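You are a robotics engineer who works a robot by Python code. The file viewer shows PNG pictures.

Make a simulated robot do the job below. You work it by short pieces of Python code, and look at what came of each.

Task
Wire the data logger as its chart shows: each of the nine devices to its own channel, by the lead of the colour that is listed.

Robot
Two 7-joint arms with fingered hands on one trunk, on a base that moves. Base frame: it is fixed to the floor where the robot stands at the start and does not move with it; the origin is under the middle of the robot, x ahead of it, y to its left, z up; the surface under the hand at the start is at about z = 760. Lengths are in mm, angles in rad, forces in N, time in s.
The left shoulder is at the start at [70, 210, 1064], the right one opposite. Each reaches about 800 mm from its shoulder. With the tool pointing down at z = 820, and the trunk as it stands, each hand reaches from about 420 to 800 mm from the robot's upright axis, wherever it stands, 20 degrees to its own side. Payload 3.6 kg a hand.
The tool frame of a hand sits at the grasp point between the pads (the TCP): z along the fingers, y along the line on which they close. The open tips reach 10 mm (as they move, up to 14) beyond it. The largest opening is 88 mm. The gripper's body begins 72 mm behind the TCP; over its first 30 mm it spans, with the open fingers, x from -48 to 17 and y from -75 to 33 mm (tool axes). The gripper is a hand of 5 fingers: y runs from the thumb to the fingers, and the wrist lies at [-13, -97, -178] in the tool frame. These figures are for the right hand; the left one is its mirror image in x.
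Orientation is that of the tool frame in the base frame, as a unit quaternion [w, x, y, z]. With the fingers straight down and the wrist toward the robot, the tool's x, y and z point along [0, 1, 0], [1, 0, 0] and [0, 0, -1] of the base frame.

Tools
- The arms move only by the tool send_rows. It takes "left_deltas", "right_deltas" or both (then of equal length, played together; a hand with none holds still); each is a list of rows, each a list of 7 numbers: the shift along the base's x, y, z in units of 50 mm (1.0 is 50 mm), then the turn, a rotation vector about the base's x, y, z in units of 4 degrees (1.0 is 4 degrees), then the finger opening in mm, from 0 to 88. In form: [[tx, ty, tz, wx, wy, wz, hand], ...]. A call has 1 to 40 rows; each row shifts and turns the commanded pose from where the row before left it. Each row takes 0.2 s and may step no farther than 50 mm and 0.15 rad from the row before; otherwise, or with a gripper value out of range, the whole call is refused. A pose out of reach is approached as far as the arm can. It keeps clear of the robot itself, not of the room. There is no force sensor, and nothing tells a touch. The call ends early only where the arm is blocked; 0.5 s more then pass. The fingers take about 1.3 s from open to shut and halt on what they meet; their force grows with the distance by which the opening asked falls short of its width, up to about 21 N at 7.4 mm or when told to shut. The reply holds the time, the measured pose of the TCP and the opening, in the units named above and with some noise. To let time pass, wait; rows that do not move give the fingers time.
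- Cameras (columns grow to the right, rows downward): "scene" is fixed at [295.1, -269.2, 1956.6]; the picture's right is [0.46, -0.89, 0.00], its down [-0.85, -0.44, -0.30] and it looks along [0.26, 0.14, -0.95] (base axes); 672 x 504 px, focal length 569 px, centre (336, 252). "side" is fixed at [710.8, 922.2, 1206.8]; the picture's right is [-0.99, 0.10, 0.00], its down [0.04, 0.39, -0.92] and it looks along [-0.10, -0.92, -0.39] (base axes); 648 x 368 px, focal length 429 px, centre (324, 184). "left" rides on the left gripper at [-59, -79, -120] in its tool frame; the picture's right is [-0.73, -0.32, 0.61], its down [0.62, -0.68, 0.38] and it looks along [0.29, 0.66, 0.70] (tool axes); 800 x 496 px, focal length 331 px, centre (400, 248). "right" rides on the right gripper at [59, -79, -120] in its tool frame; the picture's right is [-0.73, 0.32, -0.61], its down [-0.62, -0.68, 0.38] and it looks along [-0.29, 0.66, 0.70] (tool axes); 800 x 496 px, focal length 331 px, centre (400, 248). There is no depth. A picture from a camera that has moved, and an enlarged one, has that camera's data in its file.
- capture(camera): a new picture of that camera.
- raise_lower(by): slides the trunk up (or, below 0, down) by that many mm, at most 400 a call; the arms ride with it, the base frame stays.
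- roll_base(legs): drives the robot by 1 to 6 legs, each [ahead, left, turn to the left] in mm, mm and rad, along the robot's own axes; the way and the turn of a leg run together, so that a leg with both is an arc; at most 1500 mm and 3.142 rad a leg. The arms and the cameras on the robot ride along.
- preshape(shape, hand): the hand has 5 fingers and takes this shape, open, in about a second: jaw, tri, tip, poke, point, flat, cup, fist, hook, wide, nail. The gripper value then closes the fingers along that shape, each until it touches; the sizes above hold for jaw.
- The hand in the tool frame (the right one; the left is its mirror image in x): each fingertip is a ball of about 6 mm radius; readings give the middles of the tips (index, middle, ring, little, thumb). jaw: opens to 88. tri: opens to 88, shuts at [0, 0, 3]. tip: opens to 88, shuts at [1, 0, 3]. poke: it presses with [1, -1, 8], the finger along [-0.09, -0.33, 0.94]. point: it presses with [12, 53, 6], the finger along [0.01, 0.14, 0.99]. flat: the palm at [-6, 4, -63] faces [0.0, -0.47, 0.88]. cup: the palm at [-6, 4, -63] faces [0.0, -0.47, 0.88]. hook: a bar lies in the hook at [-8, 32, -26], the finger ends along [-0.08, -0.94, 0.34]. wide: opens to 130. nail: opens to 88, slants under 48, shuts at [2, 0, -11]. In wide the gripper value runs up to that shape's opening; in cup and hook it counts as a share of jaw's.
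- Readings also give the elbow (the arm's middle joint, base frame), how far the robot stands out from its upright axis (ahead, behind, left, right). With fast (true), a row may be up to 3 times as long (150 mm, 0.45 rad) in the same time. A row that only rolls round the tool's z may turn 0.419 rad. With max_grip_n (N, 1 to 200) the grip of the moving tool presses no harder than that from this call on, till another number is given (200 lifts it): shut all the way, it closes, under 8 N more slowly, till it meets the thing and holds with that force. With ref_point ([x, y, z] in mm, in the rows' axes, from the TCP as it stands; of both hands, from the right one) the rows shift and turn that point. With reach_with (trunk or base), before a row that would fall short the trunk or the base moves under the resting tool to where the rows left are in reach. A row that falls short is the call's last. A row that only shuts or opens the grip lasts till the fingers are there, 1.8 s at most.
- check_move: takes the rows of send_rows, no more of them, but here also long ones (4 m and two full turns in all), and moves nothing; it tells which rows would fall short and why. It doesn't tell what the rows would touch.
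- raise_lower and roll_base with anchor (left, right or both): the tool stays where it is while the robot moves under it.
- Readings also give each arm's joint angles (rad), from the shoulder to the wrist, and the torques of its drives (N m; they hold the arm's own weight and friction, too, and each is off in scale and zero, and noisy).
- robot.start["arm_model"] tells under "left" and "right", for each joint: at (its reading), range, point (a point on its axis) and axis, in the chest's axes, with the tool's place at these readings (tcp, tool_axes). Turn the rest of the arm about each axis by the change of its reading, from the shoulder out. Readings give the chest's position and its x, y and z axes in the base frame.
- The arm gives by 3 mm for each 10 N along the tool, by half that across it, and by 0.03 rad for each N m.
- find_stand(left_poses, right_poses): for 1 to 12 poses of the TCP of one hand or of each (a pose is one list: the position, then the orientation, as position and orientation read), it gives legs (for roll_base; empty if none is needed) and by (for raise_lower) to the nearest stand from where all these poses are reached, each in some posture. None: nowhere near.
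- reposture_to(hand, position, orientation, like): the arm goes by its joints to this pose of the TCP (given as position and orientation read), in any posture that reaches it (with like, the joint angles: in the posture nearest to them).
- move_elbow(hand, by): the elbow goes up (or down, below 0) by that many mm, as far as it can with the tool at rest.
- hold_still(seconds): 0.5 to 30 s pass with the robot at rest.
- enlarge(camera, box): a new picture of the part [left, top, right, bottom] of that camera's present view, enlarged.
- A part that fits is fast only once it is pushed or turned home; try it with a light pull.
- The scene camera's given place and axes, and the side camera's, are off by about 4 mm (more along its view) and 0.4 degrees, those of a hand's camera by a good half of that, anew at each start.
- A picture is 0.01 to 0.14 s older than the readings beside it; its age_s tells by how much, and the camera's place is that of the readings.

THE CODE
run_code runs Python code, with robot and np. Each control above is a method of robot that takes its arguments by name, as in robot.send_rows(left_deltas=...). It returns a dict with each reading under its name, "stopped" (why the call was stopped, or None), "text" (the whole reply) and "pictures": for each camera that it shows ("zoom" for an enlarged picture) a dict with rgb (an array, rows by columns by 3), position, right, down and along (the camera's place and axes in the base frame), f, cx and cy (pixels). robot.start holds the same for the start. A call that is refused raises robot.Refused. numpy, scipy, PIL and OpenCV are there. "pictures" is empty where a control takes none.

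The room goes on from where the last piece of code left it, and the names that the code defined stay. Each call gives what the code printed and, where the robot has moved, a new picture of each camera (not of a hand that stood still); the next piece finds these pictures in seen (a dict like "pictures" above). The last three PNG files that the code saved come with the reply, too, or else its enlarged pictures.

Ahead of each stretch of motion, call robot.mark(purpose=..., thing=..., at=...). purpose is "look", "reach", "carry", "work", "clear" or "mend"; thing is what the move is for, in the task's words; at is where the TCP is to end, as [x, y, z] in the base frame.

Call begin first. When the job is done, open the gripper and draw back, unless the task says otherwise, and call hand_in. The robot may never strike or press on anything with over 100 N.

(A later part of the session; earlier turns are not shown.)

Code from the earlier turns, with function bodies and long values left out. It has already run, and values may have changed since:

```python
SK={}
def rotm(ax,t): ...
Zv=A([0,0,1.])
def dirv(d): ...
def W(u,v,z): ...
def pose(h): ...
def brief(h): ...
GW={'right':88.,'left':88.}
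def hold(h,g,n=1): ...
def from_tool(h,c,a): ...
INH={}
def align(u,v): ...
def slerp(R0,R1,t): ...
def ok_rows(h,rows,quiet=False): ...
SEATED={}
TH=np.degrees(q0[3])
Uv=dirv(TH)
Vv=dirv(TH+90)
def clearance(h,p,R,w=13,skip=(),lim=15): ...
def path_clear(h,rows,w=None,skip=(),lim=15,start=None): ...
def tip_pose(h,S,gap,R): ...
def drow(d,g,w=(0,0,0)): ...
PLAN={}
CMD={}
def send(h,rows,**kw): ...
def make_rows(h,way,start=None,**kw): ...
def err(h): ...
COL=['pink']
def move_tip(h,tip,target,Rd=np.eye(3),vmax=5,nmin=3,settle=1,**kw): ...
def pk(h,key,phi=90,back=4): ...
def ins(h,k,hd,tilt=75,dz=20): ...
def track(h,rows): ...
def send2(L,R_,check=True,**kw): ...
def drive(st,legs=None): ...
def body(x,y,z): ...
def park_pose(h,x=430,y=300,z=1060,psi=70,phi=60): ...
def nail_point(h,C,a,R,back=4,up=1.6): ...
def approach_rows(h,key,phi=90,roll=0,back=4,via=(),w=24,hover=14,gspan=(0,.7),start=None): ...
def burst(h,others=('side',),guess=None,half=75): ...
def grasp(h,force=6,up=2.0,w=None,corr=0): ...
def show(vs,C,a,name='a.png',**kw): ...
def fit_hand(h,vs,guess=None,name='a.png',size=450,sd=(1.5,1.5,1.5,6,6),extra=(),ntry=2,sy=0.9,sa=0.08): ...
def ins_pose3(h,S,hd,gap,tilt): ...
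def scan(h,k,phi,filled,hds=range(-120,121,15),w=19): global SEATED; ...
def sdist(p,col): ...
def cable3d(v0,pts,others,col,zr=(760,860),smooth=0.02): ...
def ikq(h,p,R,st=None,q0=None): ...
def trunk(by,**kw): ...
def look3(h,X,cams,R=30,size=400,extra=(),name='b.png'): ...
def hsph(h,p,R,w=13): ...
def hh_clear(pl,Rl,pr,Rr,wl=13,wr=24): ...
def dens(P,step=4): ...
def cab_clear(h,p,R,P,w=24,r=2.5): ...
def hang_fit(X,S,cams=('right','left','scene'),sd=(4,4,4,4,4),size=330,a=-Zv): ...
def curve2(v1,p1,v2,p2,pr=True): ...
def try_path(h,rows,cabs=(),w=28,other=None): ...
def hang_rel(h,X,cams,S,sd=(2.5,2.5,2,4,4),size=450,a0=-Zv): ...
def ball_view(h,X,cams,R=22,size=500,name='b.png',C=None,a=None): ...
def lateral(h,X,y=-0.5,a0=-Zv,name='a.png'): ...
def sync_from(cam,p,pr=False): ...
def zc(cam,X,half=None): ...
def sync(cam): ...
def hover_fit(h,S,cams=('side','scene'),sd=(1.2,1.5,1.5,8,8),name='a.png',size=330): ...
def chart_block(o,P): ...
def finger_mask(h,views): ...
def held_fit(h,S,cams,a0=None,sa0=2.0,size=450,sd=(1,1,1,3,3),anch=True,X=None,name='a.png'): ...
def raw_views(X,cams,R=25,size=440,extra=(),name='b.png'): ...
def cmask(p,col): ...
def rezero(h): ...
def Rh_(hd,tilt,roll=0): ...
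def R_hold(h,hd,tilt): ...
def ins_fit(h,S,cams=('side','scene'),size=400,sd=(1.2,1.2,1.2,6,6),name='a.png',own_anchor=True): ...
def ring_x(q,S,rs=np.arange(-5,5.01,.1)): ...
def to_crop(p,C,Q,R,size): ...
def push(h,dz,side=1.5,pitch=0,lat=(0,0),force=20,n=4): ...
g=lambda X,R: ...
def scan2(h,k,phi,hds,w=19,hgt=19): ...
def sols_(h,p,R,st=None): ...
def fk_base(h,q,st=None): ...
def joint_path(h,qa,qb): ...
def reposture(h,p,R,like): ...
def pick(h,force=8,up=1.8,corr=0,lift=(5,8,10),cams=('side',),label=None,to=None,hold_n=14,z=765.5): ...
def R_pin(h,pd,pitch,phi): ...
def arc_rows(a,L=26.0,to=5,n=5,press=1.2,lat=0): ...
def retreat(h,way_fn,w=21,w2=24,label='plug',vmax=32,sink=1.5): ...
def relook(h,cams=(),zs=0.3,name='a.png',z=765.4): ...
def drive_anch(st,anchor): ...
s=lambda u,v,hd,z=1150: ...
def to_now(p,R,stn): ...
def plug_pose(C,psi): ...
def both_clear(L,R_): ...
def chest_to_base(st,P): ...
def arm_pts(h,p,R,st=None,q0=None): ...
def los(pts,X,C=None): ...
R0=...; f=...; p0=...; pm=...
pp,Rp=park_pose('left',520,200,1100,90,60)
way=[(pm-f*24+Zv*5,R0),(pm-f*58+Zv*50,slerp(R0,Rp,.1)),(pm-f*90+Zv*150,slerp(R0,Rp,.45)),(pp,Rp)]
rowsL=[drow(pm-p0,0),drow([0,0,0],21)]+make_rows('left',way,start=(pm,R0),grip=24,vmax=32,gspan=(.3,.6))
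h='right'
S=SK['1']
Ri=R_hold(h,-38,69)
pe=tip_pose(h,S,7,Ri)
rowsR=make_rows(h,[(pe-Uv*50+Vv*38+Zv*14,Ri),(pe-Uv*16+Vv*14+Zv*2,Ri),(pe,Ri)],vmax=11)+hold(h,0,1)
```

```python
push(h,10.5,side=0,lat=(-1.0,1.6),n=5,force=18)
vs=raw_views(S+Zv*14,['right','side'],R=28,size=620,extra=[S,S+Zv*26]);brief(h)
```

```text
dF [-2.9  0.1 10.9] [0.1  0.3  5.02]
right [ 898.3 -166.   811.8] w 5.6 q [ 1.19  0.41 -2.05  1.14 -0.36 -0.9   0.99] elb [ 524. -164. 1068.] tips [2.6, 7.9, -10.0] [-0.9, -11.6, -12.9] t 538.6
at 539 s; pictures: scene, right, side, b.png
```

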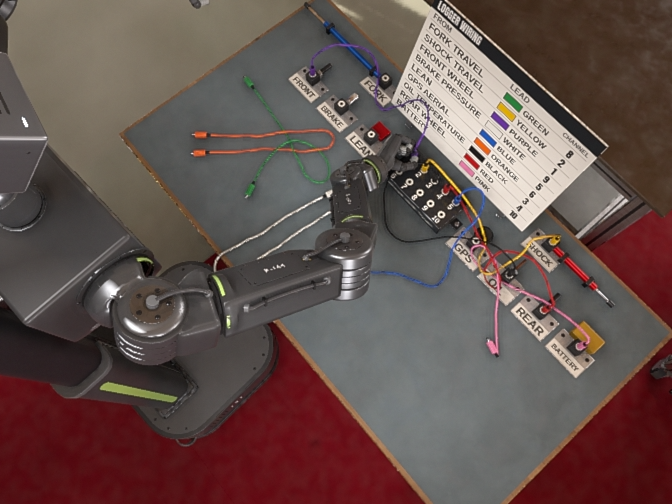

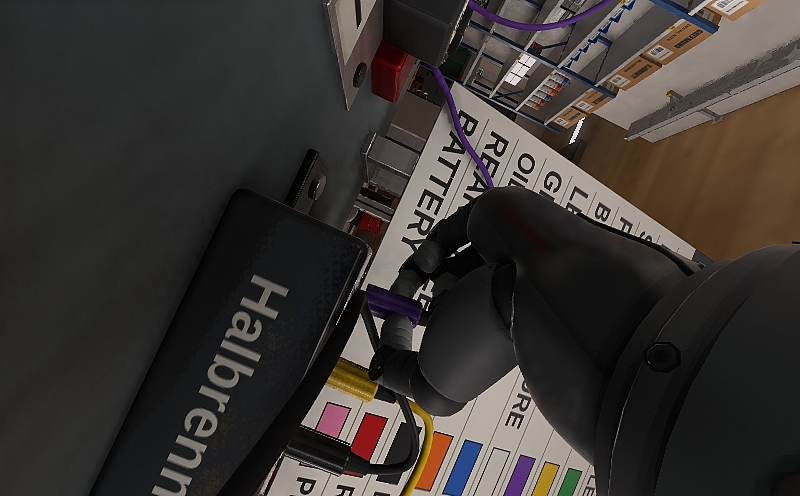

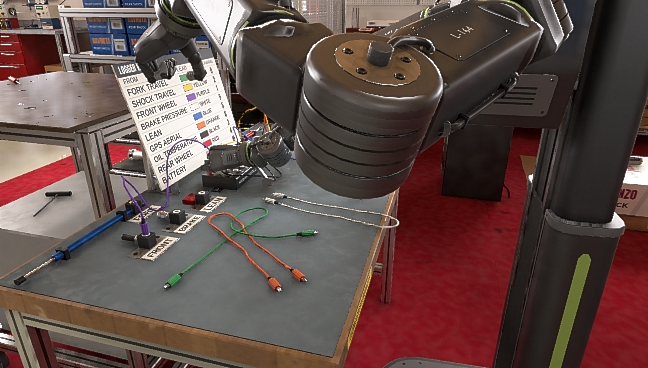

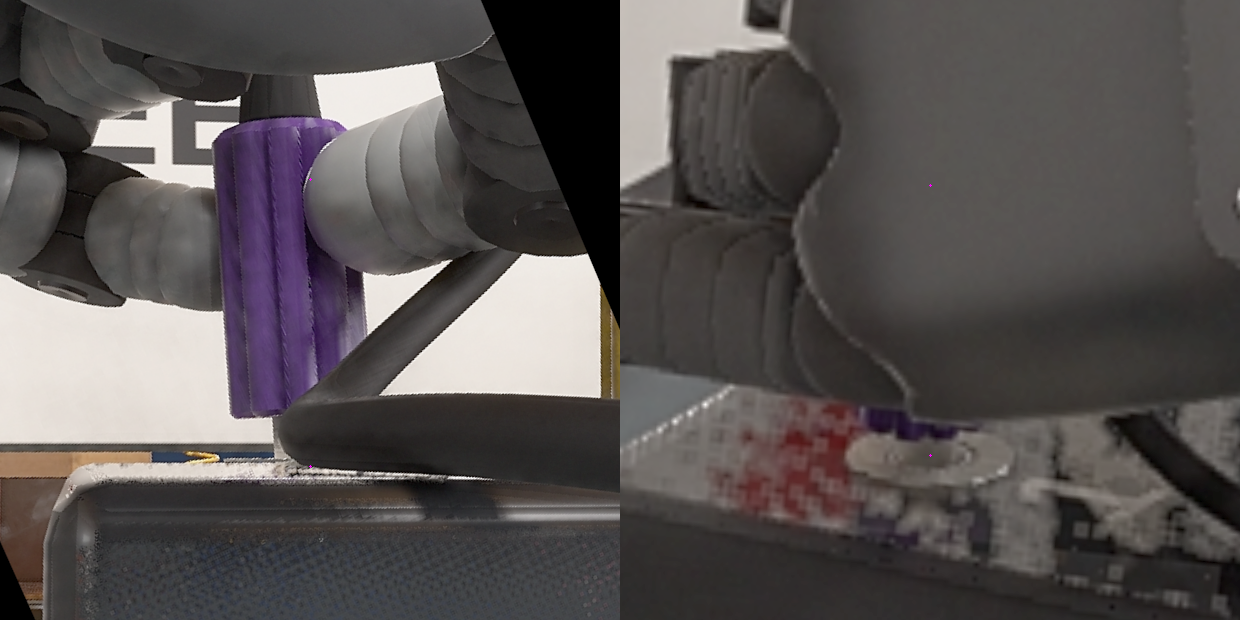

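```python
send(h,[drow(-Uv*0.2-Vv*1.6-Zv*0.5,0)])
push(h,5.3,side=0,lat=(-0.2,-0.5),n=3,force=18)
vs=raw_views(S+Zv*14,['right','side','scene'],R=28,size=560,extra=[S,S+Zv*26]);brief(h)
```

```text
dF [1.1 0.9 2.4] [0.45 0.11 6.22]
right [ 897.6 -168.2  806.4] w 5.7 q [ 1.18  0.41 -2.05  1.12 -0.38 -0.89  1.  ] elb [ 527. -163. 1066.] tips [2.6, 7.9, -10.0] [-0.9, -11.6, -12.9] t 540.0
at 540 s; pictures: scene, right, side, b.png
```

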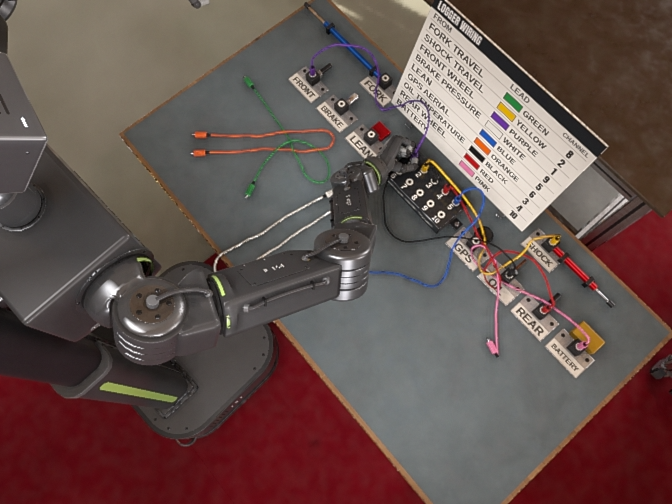

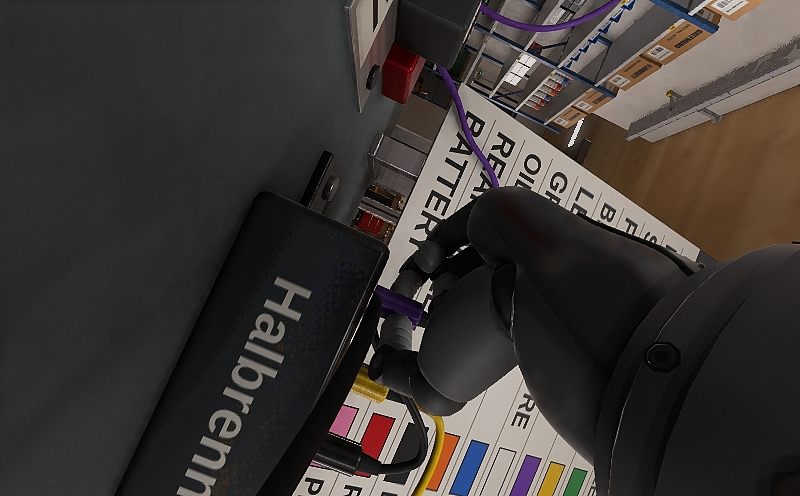

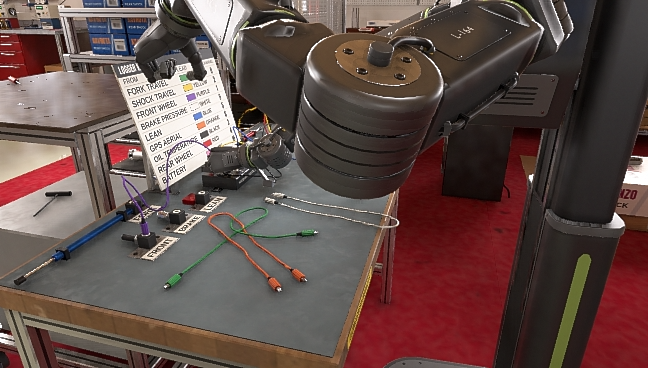

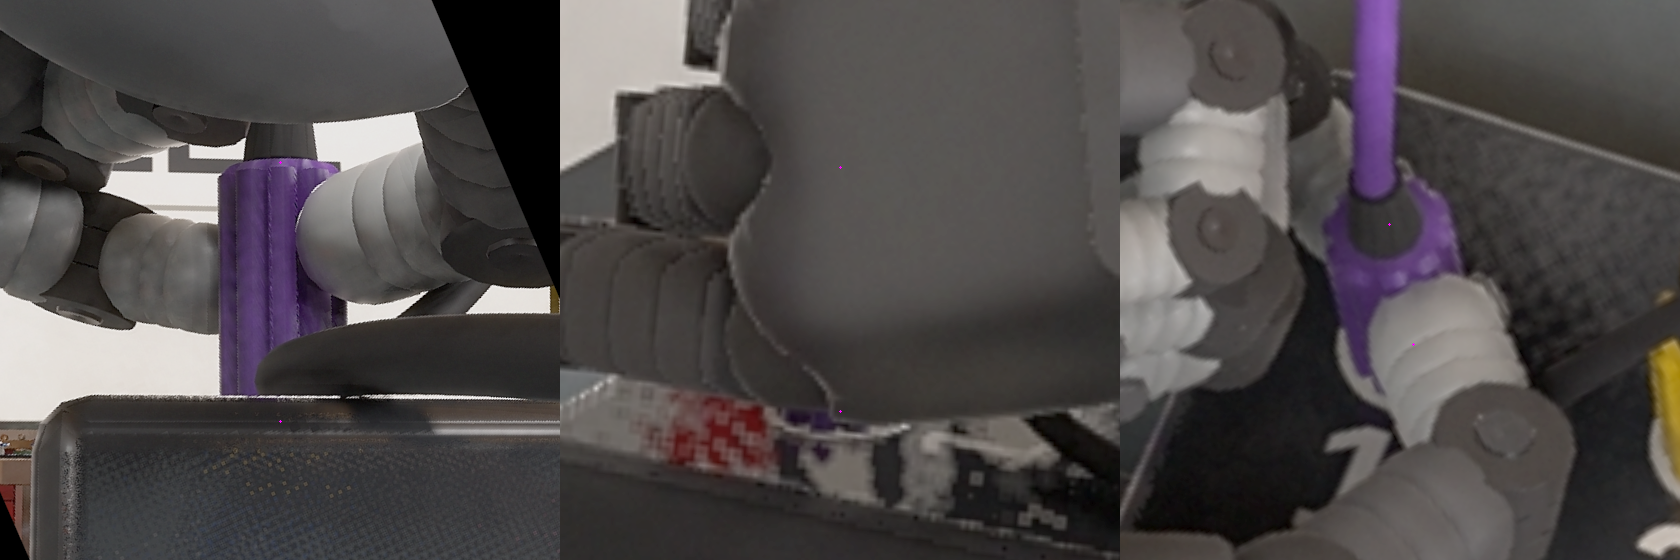

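```python
SEATED['1']='purple'
h='right';key=('orange',0)
p0,R0=CMD[h];pm=pose(h)[0]-Zv*1.5;f=dirv(TH-38)
via=[(pm-f*24+Zv*5,0),(pm-f*62+Zv*42,.1),(W(720,350,915),.55)]
rows=approach_rows(h,key,65,0,back=6,via=via,w=24,start=(pm,R0))
rows=[drow(pm-p0,0),drow([0,0,0],21)]+[r_[:6]+[max(21,r_[6])] for r_ in rows]
print(len(rows),ok_rows(h,rows),both_clear([],rows))
```

```text
18 rows; path {'logger': (9.2, 17, 0), 'plug1': (6.8, 17, 0)} at grasp {'table': (1.1, 0)}
20 True 144.8
at 540 s; pictures: scene, side
```

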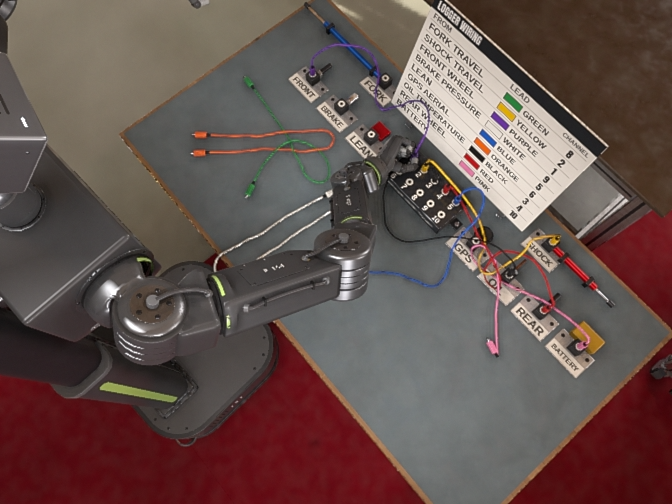

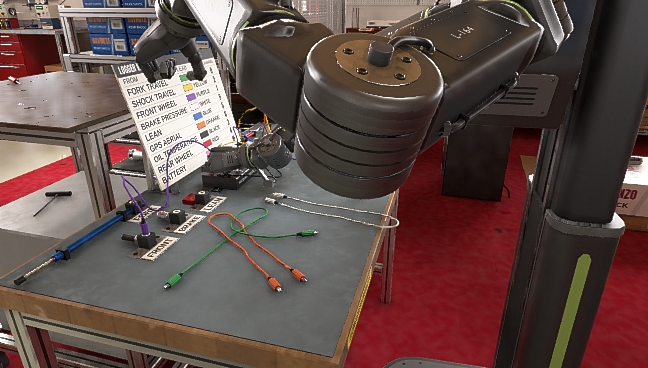

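```python
via=[(pm-f*22+Zv*9,0),(pm-f*60+Zv*46,.1),(W(720,350,915),.55)]
rows=approach_rows(h,key,65,0,back=6,via=via,w=24,start=(pm,R0))
rows=[drow(pm-p0,0),drow([0,0,0],21)]+[r_[:6]+[max(21,r_[6])] for r_ in rows]
robot.mark(purpose='clear',thing='purple plug in channel 1',at=W(720,350,915).tolist())
send(h,rows[:9]);GW[h]=24
vs=raw_views(SK['1']+Zv*14-Uv*20,['side','scene','right'],R=50,size=560,extra=[SK['1'],SK['1']+Zv*26,SK['6']]);rest=rows[9:]
```

```text
18 rows; path {'logger': (11.9, 17, 0), 'plug1': (6.0, 17, 0)} at grasp {'table': (1.1, 0)}
at 543 s; pictures: scene, right, side, b.png
```

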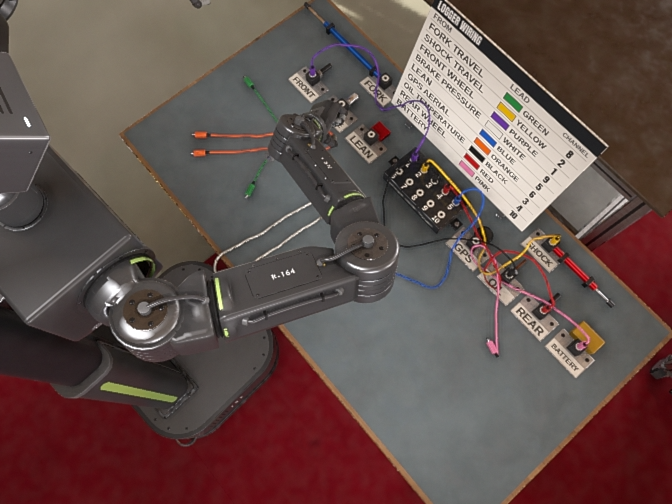

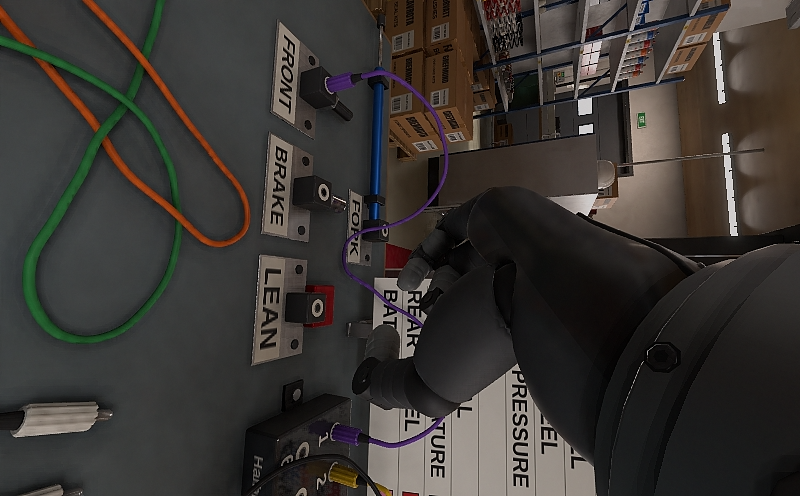

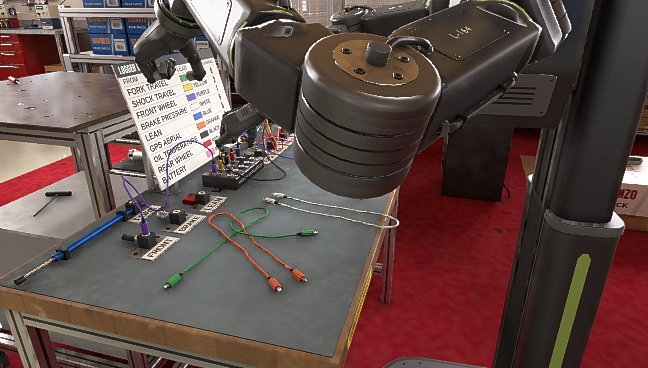

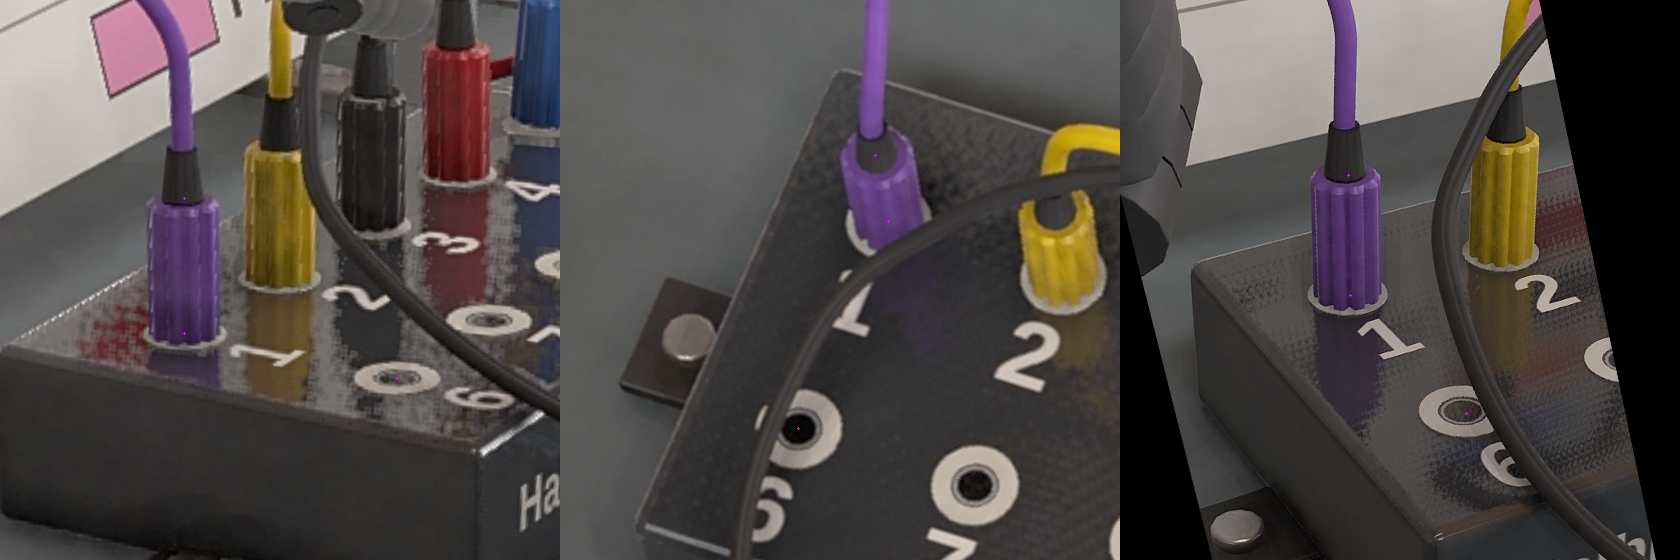

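```python
robot.mark(purpose='reach',thing='orange plug',at=PLAN[h]['G'].tolist())
if ok_rows(h,rest):
    send(h,rest+hold(h,24,1));brief(h);print(err(h))
    COL[0]='orange';relook(h,cams=('side',))
```

```text
right [734.6 307.4 769.6] w 23.3 q [ 0.97  0.06 -1.72  1.39  0.77 -0.58  0.97] elb [ 544.  -52. 1016.] tips [2.2, 18.3, -10.2] [0.9, -19.0, -10.8] t 545.8
(array([-0.33, -0.11, -0.36]), array([-0.57,  0.12,  0.12]))
relook shift [-1.5  0.6 -0.6] dpsi -0.3 score 1.69
at 546 s; pictures: scene, right, side, a.png
```

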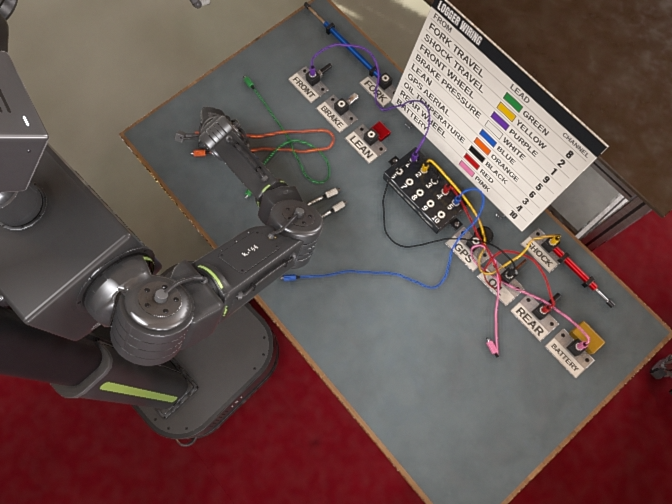

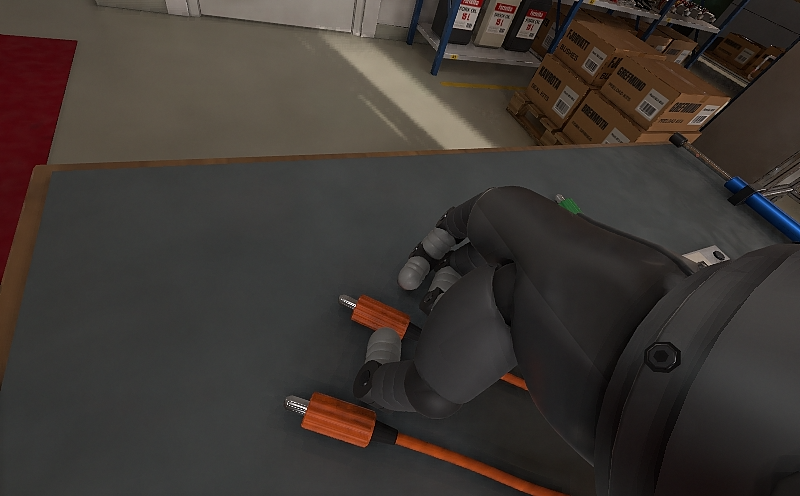

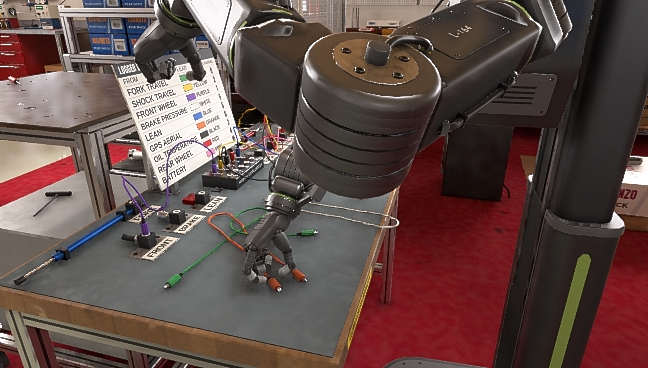

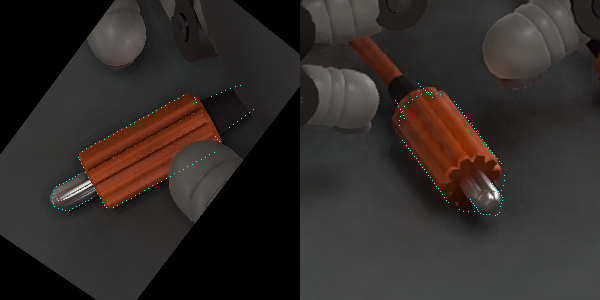

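```python
pick(h,label='orange plug to channel 6',to='6',up=1.1)
```

```text
sync right [0. 0. 0.] [0. 0. 0.]
closed err [ 0.6  -2.69  0.11] z [766.2 767.5] dF [1.2 2.  0.5]
right [734.3 305.9 755.7] w 11.5 q [ 0.95  0.04 -1.72  1.34  0.77 -0.55  0.95] elb [ 540.  -49. 1005.] tips [3.6, 9.9, -10.0] [2.0, -13.3, -12.0] t 548.1
c [ 6.73 -1.94 -6.53] phi 64.8 ay -1.8 along 5.97 out 2.84 score 1.33
at 549 s; pictures: scene, right, side, a.png
```

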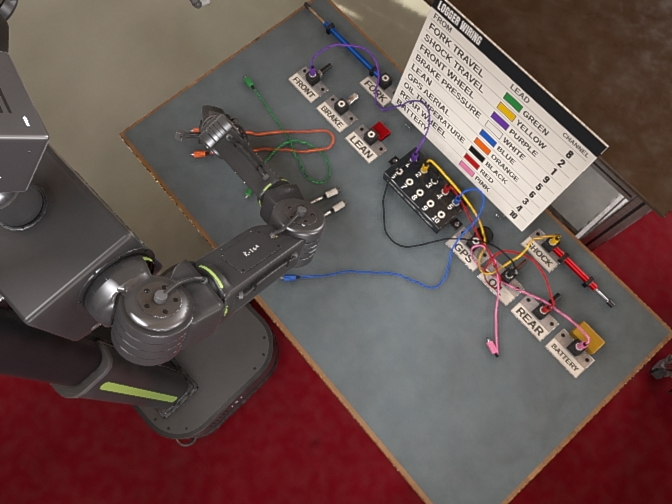

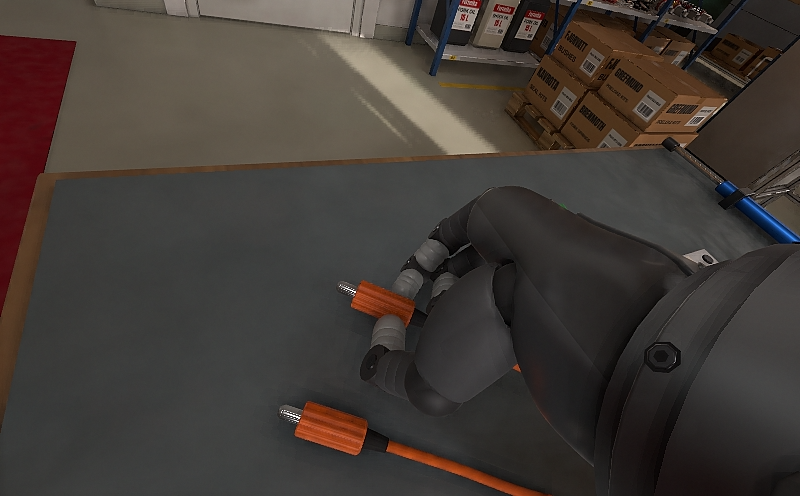

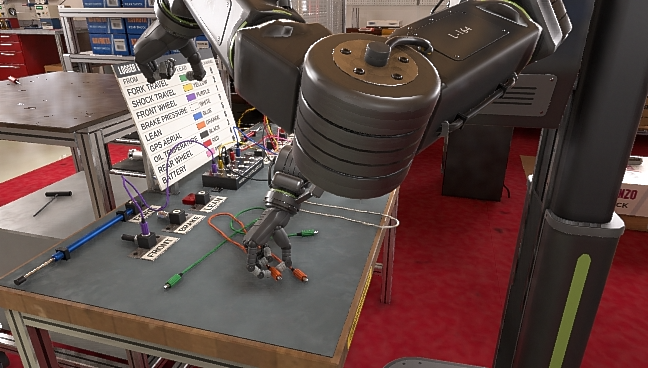

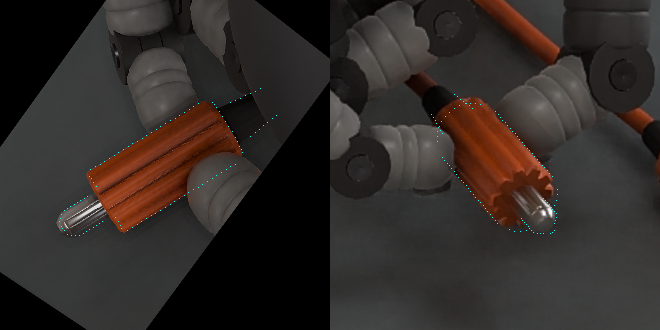

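```python
S=SK['6'];hd=-22;COL[0]='orange';Ri=R_hold(h,hd,65)
p0,R0=CMD[h];Ry=rotm(Zv,np.radians(-12))@R0
pe=tip_pose(h,S-Uv*14+Vv*34,9,Ri)
way=[(W(585,505,850),slerp(R0,Ry,.7)),(W(665,400,945),slerp(Ry,Ri,.4)),(W(760,320,970),slerp(Ry,Ri,.85)),(pe-Uv*18+Vv*25+Zv*60,Ri),(pe,Ri)]
rows=make_rows(h,way,vmax=24)+hold(h,0,1)
print(len(rows),path_clear(h,rows),both_clear([],rows))
if ok_rows(h,rows):
    send(h,rows);brief(h);print(err(h))
    held_fit(h,S,('side',),sd=(1.5,1.5,1.5,8,8))
    raw_views(S+Zv*18,['right','side','scene'],R=60,size=520,extra=[S])
```

```text
28 {} 150.5
right [ 859.6 -115.1  826.6] w 6.7 q [ 1.23  0.61 -2.01  1.5  -0.48 -0.78  0.87] elb [ 486. -210. 1086.] tips [3.9, 7.7, -9.5] [3.3, -11.4, -12.0] t 555.9
(array([ 1.37, -3.17, -1.14]), array([-0.46, -0.16, -0.23]))
  ring side [-0.3 -0.1  0. ] 0.47;
c [ 7.7  -1.16 -6.84] phi 76.2 ay 0.9 along 4.92 out 2.82 score 1.56
tip-socket [-16.06  35.     4.31] tilt [-9.4  5.8]
at 556 s; pictures: scene, right, side, a.png, b.png
```

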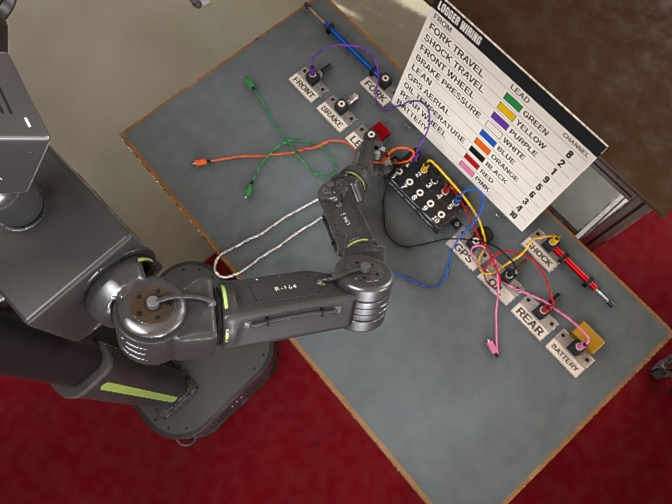

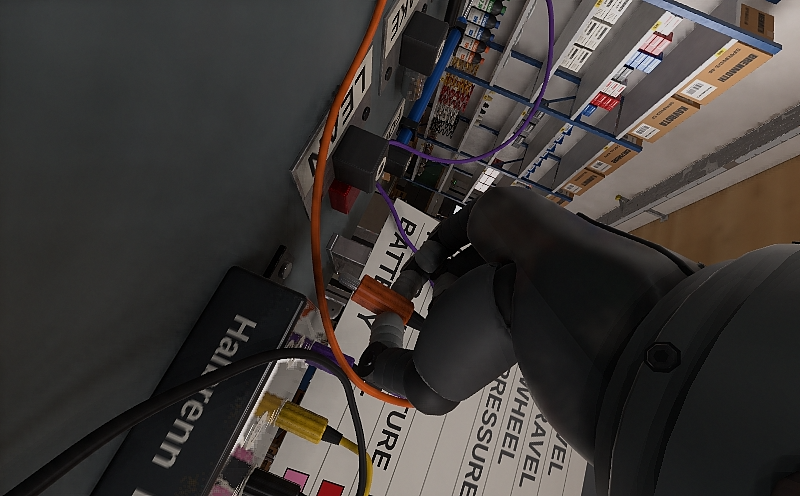

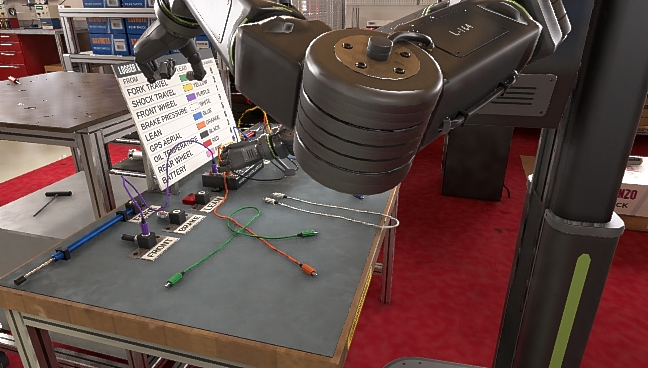

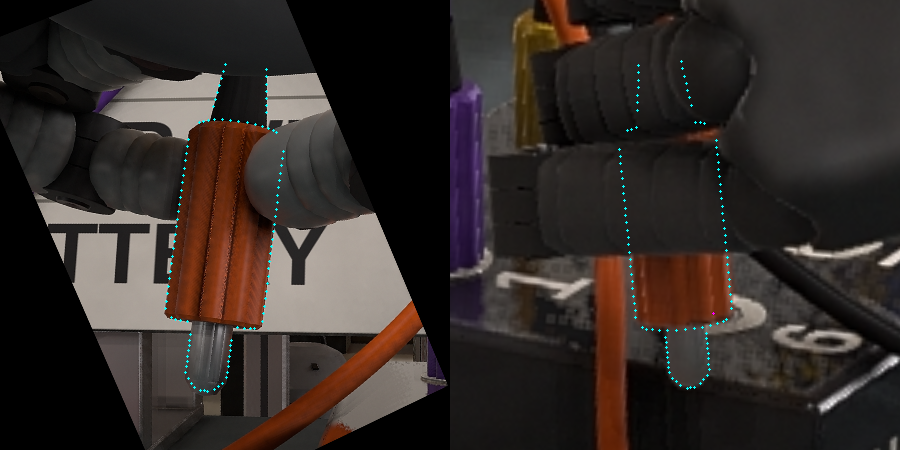

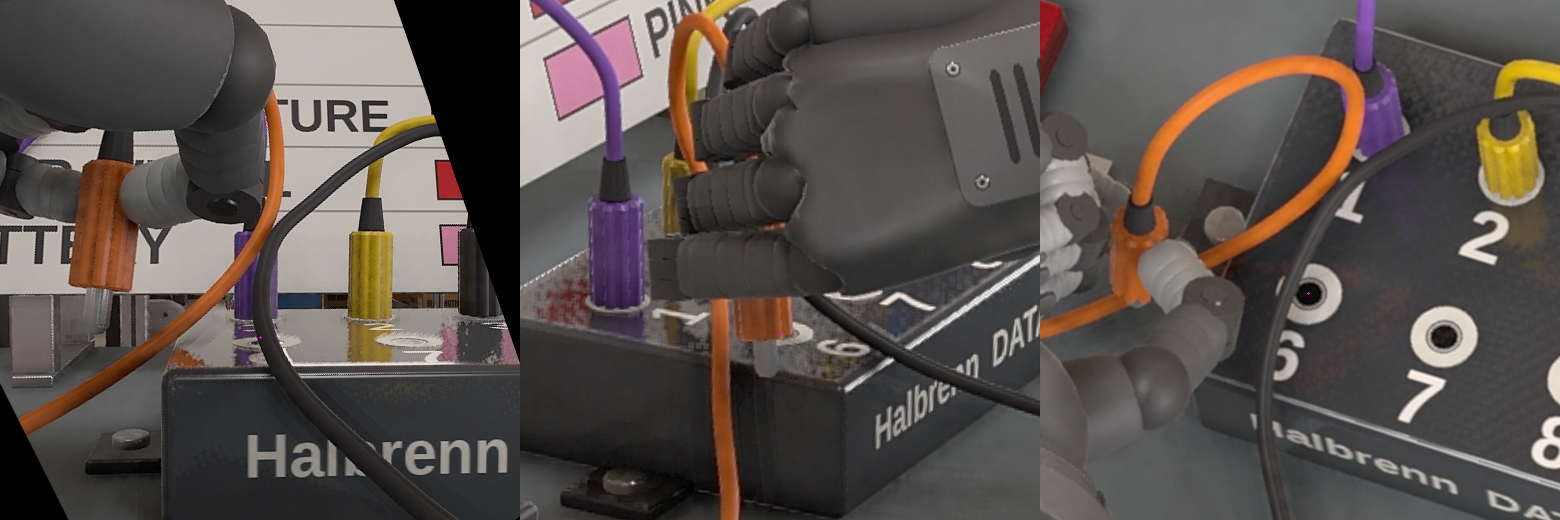

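```python
rezero(h);hd=8;Ri=R_hold(h,hd,70)
pe=tip_pose(h,S-Uv*6+Vv*15,6,Ri)
rows=make_rows(h,[(pe,Ri)],vmax=8,wmax=0.08)+hold(h,0,1)
print(len(rows),path_clear(h,rows),clearance(h,tip_pose(h,S,-11,Ri),Ri,lim=30))
if ok_rows(h,rows):
    send(h,rows);brief(h);print(err(h))
    held_fit(h,S,('side',),sd=(1.5,1.5,1.5,6,6))
    raw_views(S+Zv*14,['right','side','scene'],R=45,size=560,extra=[S])
```

```text
sync right [0. 0. 0.] [-0.  0. -0.]
10 {} {'table': (20.9, 27), 'logger': (11.0, 0)}
right [ 862.5 -129.4  829.6] w 7.0 q [ 1.24  0.71 -2.04  1.29 -1.8  -0.46  1.89] elb [ 467. -234. 1094.] tips [2.8, 8.0, -11.2] [2.1, -11.9, -12.0] t 558.2
(array([0.29, 0.22, 3.47]), array([ 0.18, -0.24, -0.41]))
  ring side [ 0.1  0.1 -0. ] 0.52;
c [ 7.58 -2.49 -8.36] phi 79.8 ay -3.2 along 5.64 out 2.28 score 1.28
tip-socket [-8.76 11.88  8.3 ] tilt [-9.  -5.1]
at 558 s; pictures: scene, right, side, a.png, b.png
```

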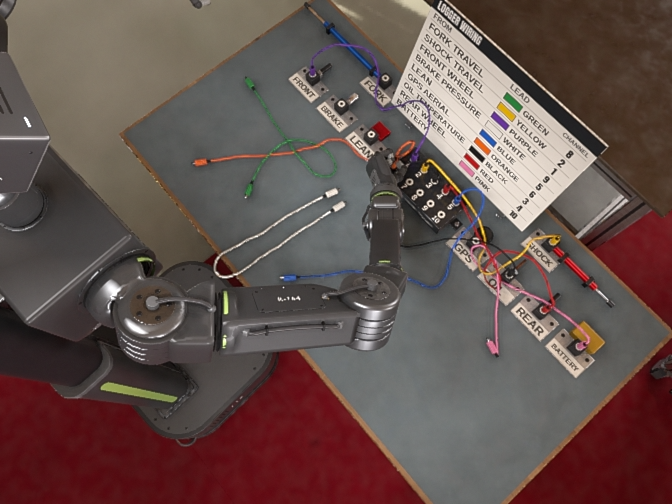

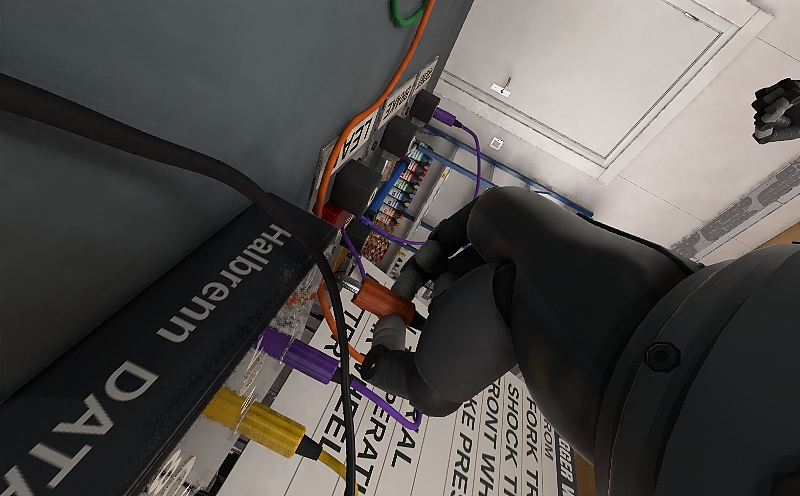

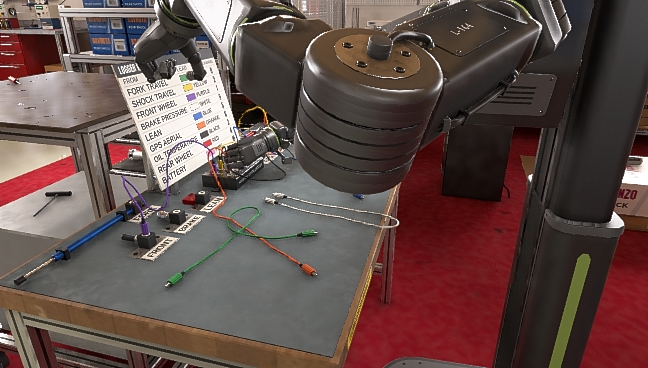

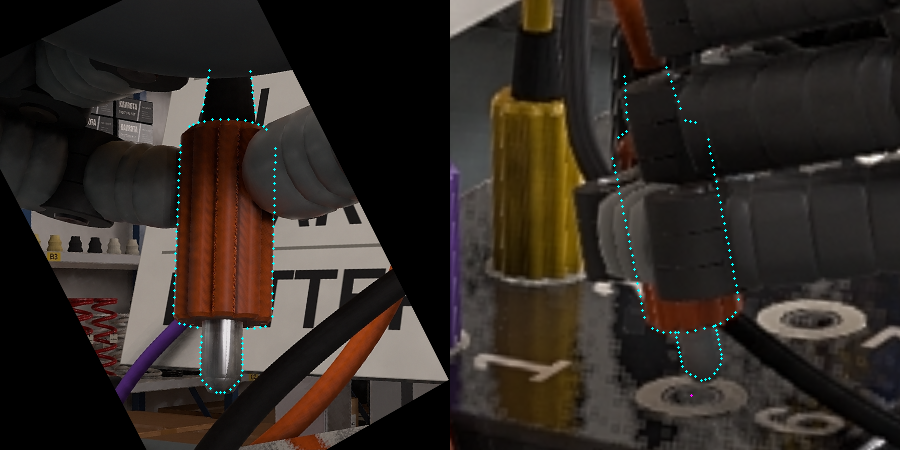

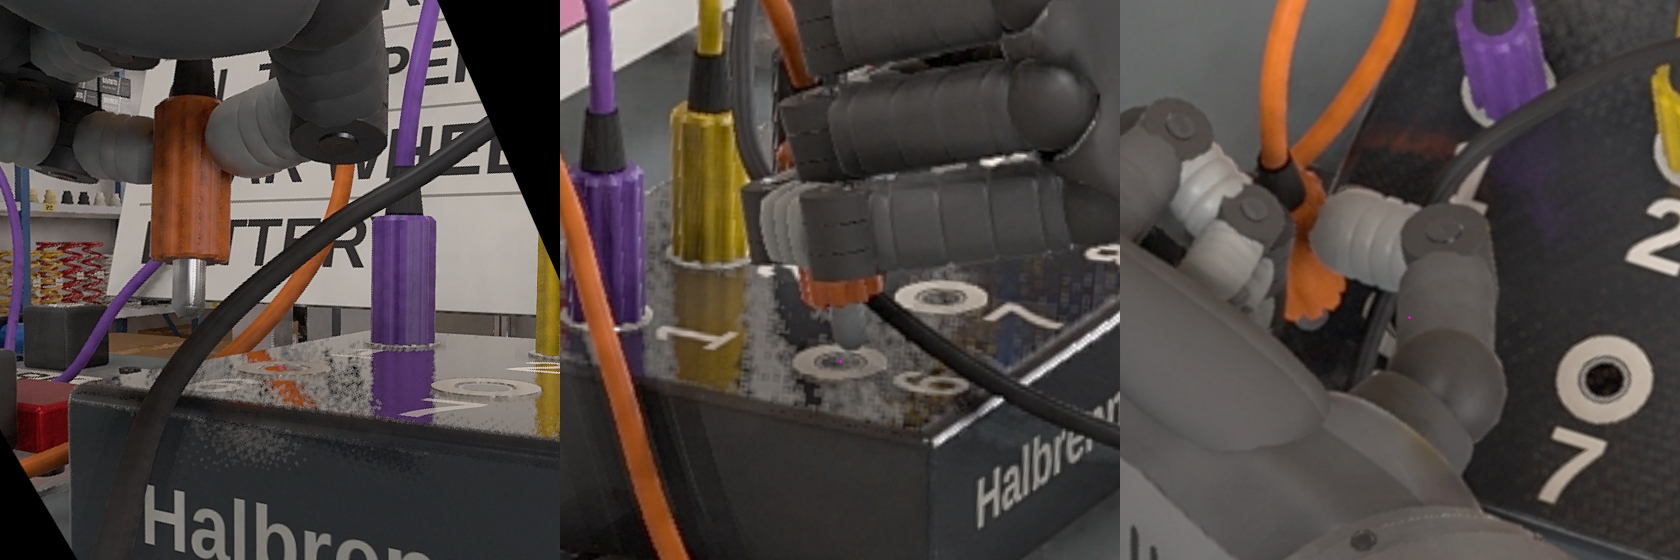

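```python
C,a=from_tool(h,*INH[h]);tip=S+Uv*-8.76+Vv*11.88+Zv*8.3
Rd=slerp(np.eye(3),align(a,-Zv),0.3)
p0,R0=CMD[h];pm=pose(h)[0]
tgt=lambda T:(p0+(T+Rd@(pm-tip)-pm),Rd@R0)
rows=make_rows(h,[tgt(S-Uv*6+Vv*9+Zv*3.2),tgt(S+Zv*2.2)],vmax=4,wmax=0.03)+hold(h,0,1)
if ok_rows(h,rows):
    send(h,rows);brief(h);print(err(h))
    vs=raw_views(S+Zv*14,['right','side'],R=28,size=620,extra=[S])
```

```text
right [ 865.4 -142.9  822.5] w 6.5 q [ 1.21  0.69 -2.07  1.19 -1.86 -0.56  1.95] elb [ 469. -223. 1087.] tips [3.5, 7.0, -9.7] [2.1, -11.9, -12.0] t 560.0
(array([0.88, 1.2 , 1.71]), array([-0.1 , -0.31, -0.33]))
at 560 s; pictures: scene, right, side, b.png
```

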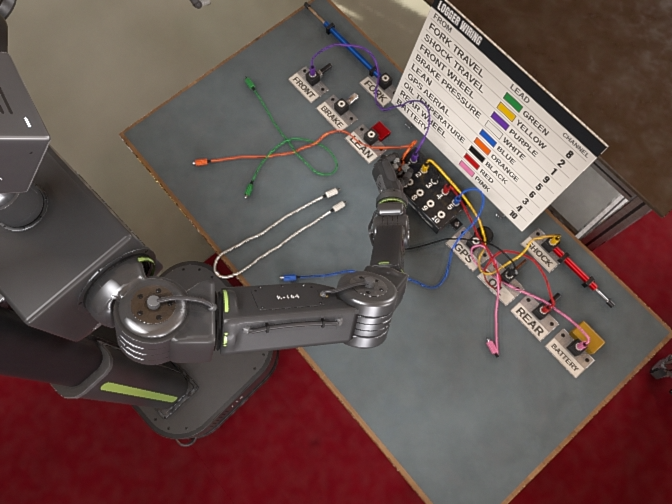

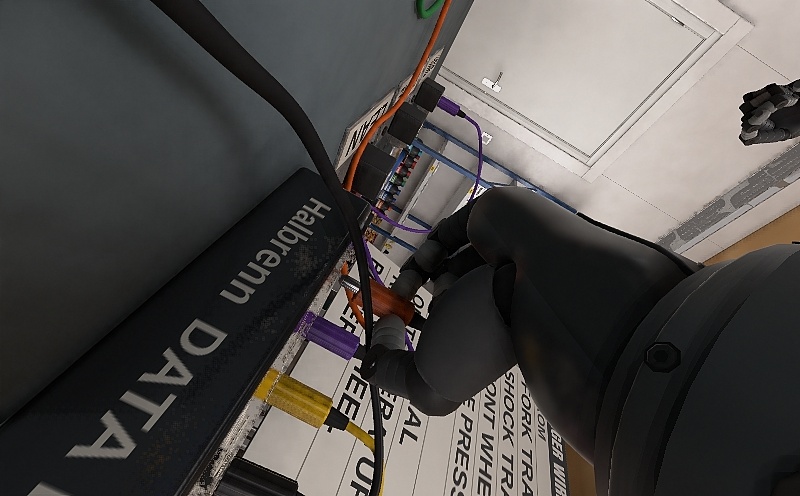

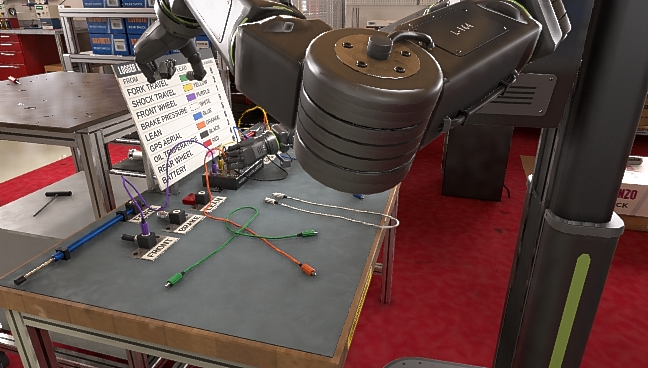

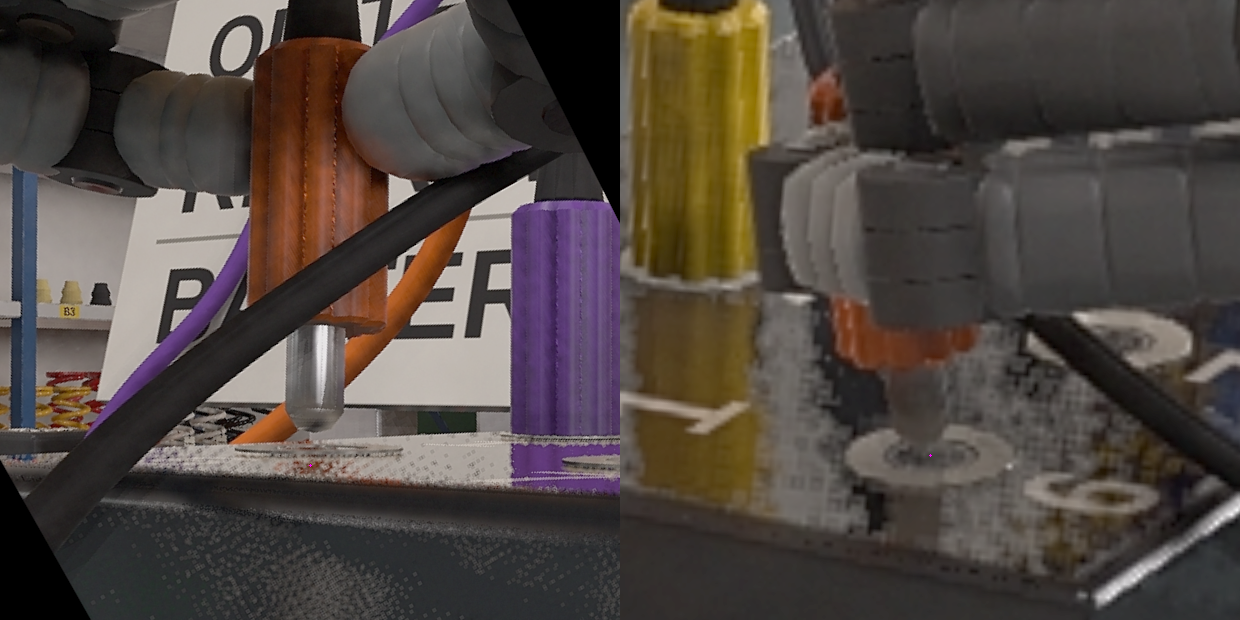

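```python
robot.mark(purpose='work',thing='orange plug into channel 6',at=(CMD[h][0]-Zv*12).tolist())
g=dirv(TH+33)
send(h,[drow(-Uv*0.5-Vv*0.8-Zv*1.2,0),drow(-Zv*1.7,0),drow(-Zv*1.5,0),drow(-g*1.5-Zv*0.8,0),drow(-g*1.5-Zv*0.8,0)]+hold(h,0,1));print(err(h));brief(h)
vs=raw_views(S+Zv*14,['right','side'],R=28,size=620,extra=[S])
```

```text
(array([0.88, 1.94, 4.71]), array([-0.2 , -0.55, -0.24]))
right [ 861.7 -143.3  819.5] w 6.2 q [ 1.2   0.69 -2.07  1.19 -1.86 -0.57  1.95] elb [ 467. -226. 1086.] tips [4.8, 7.9, -9.4] [1.2, -10.4, -11.5] t 561.7
at 562 s; pictures: scene, right, side, b.png
```

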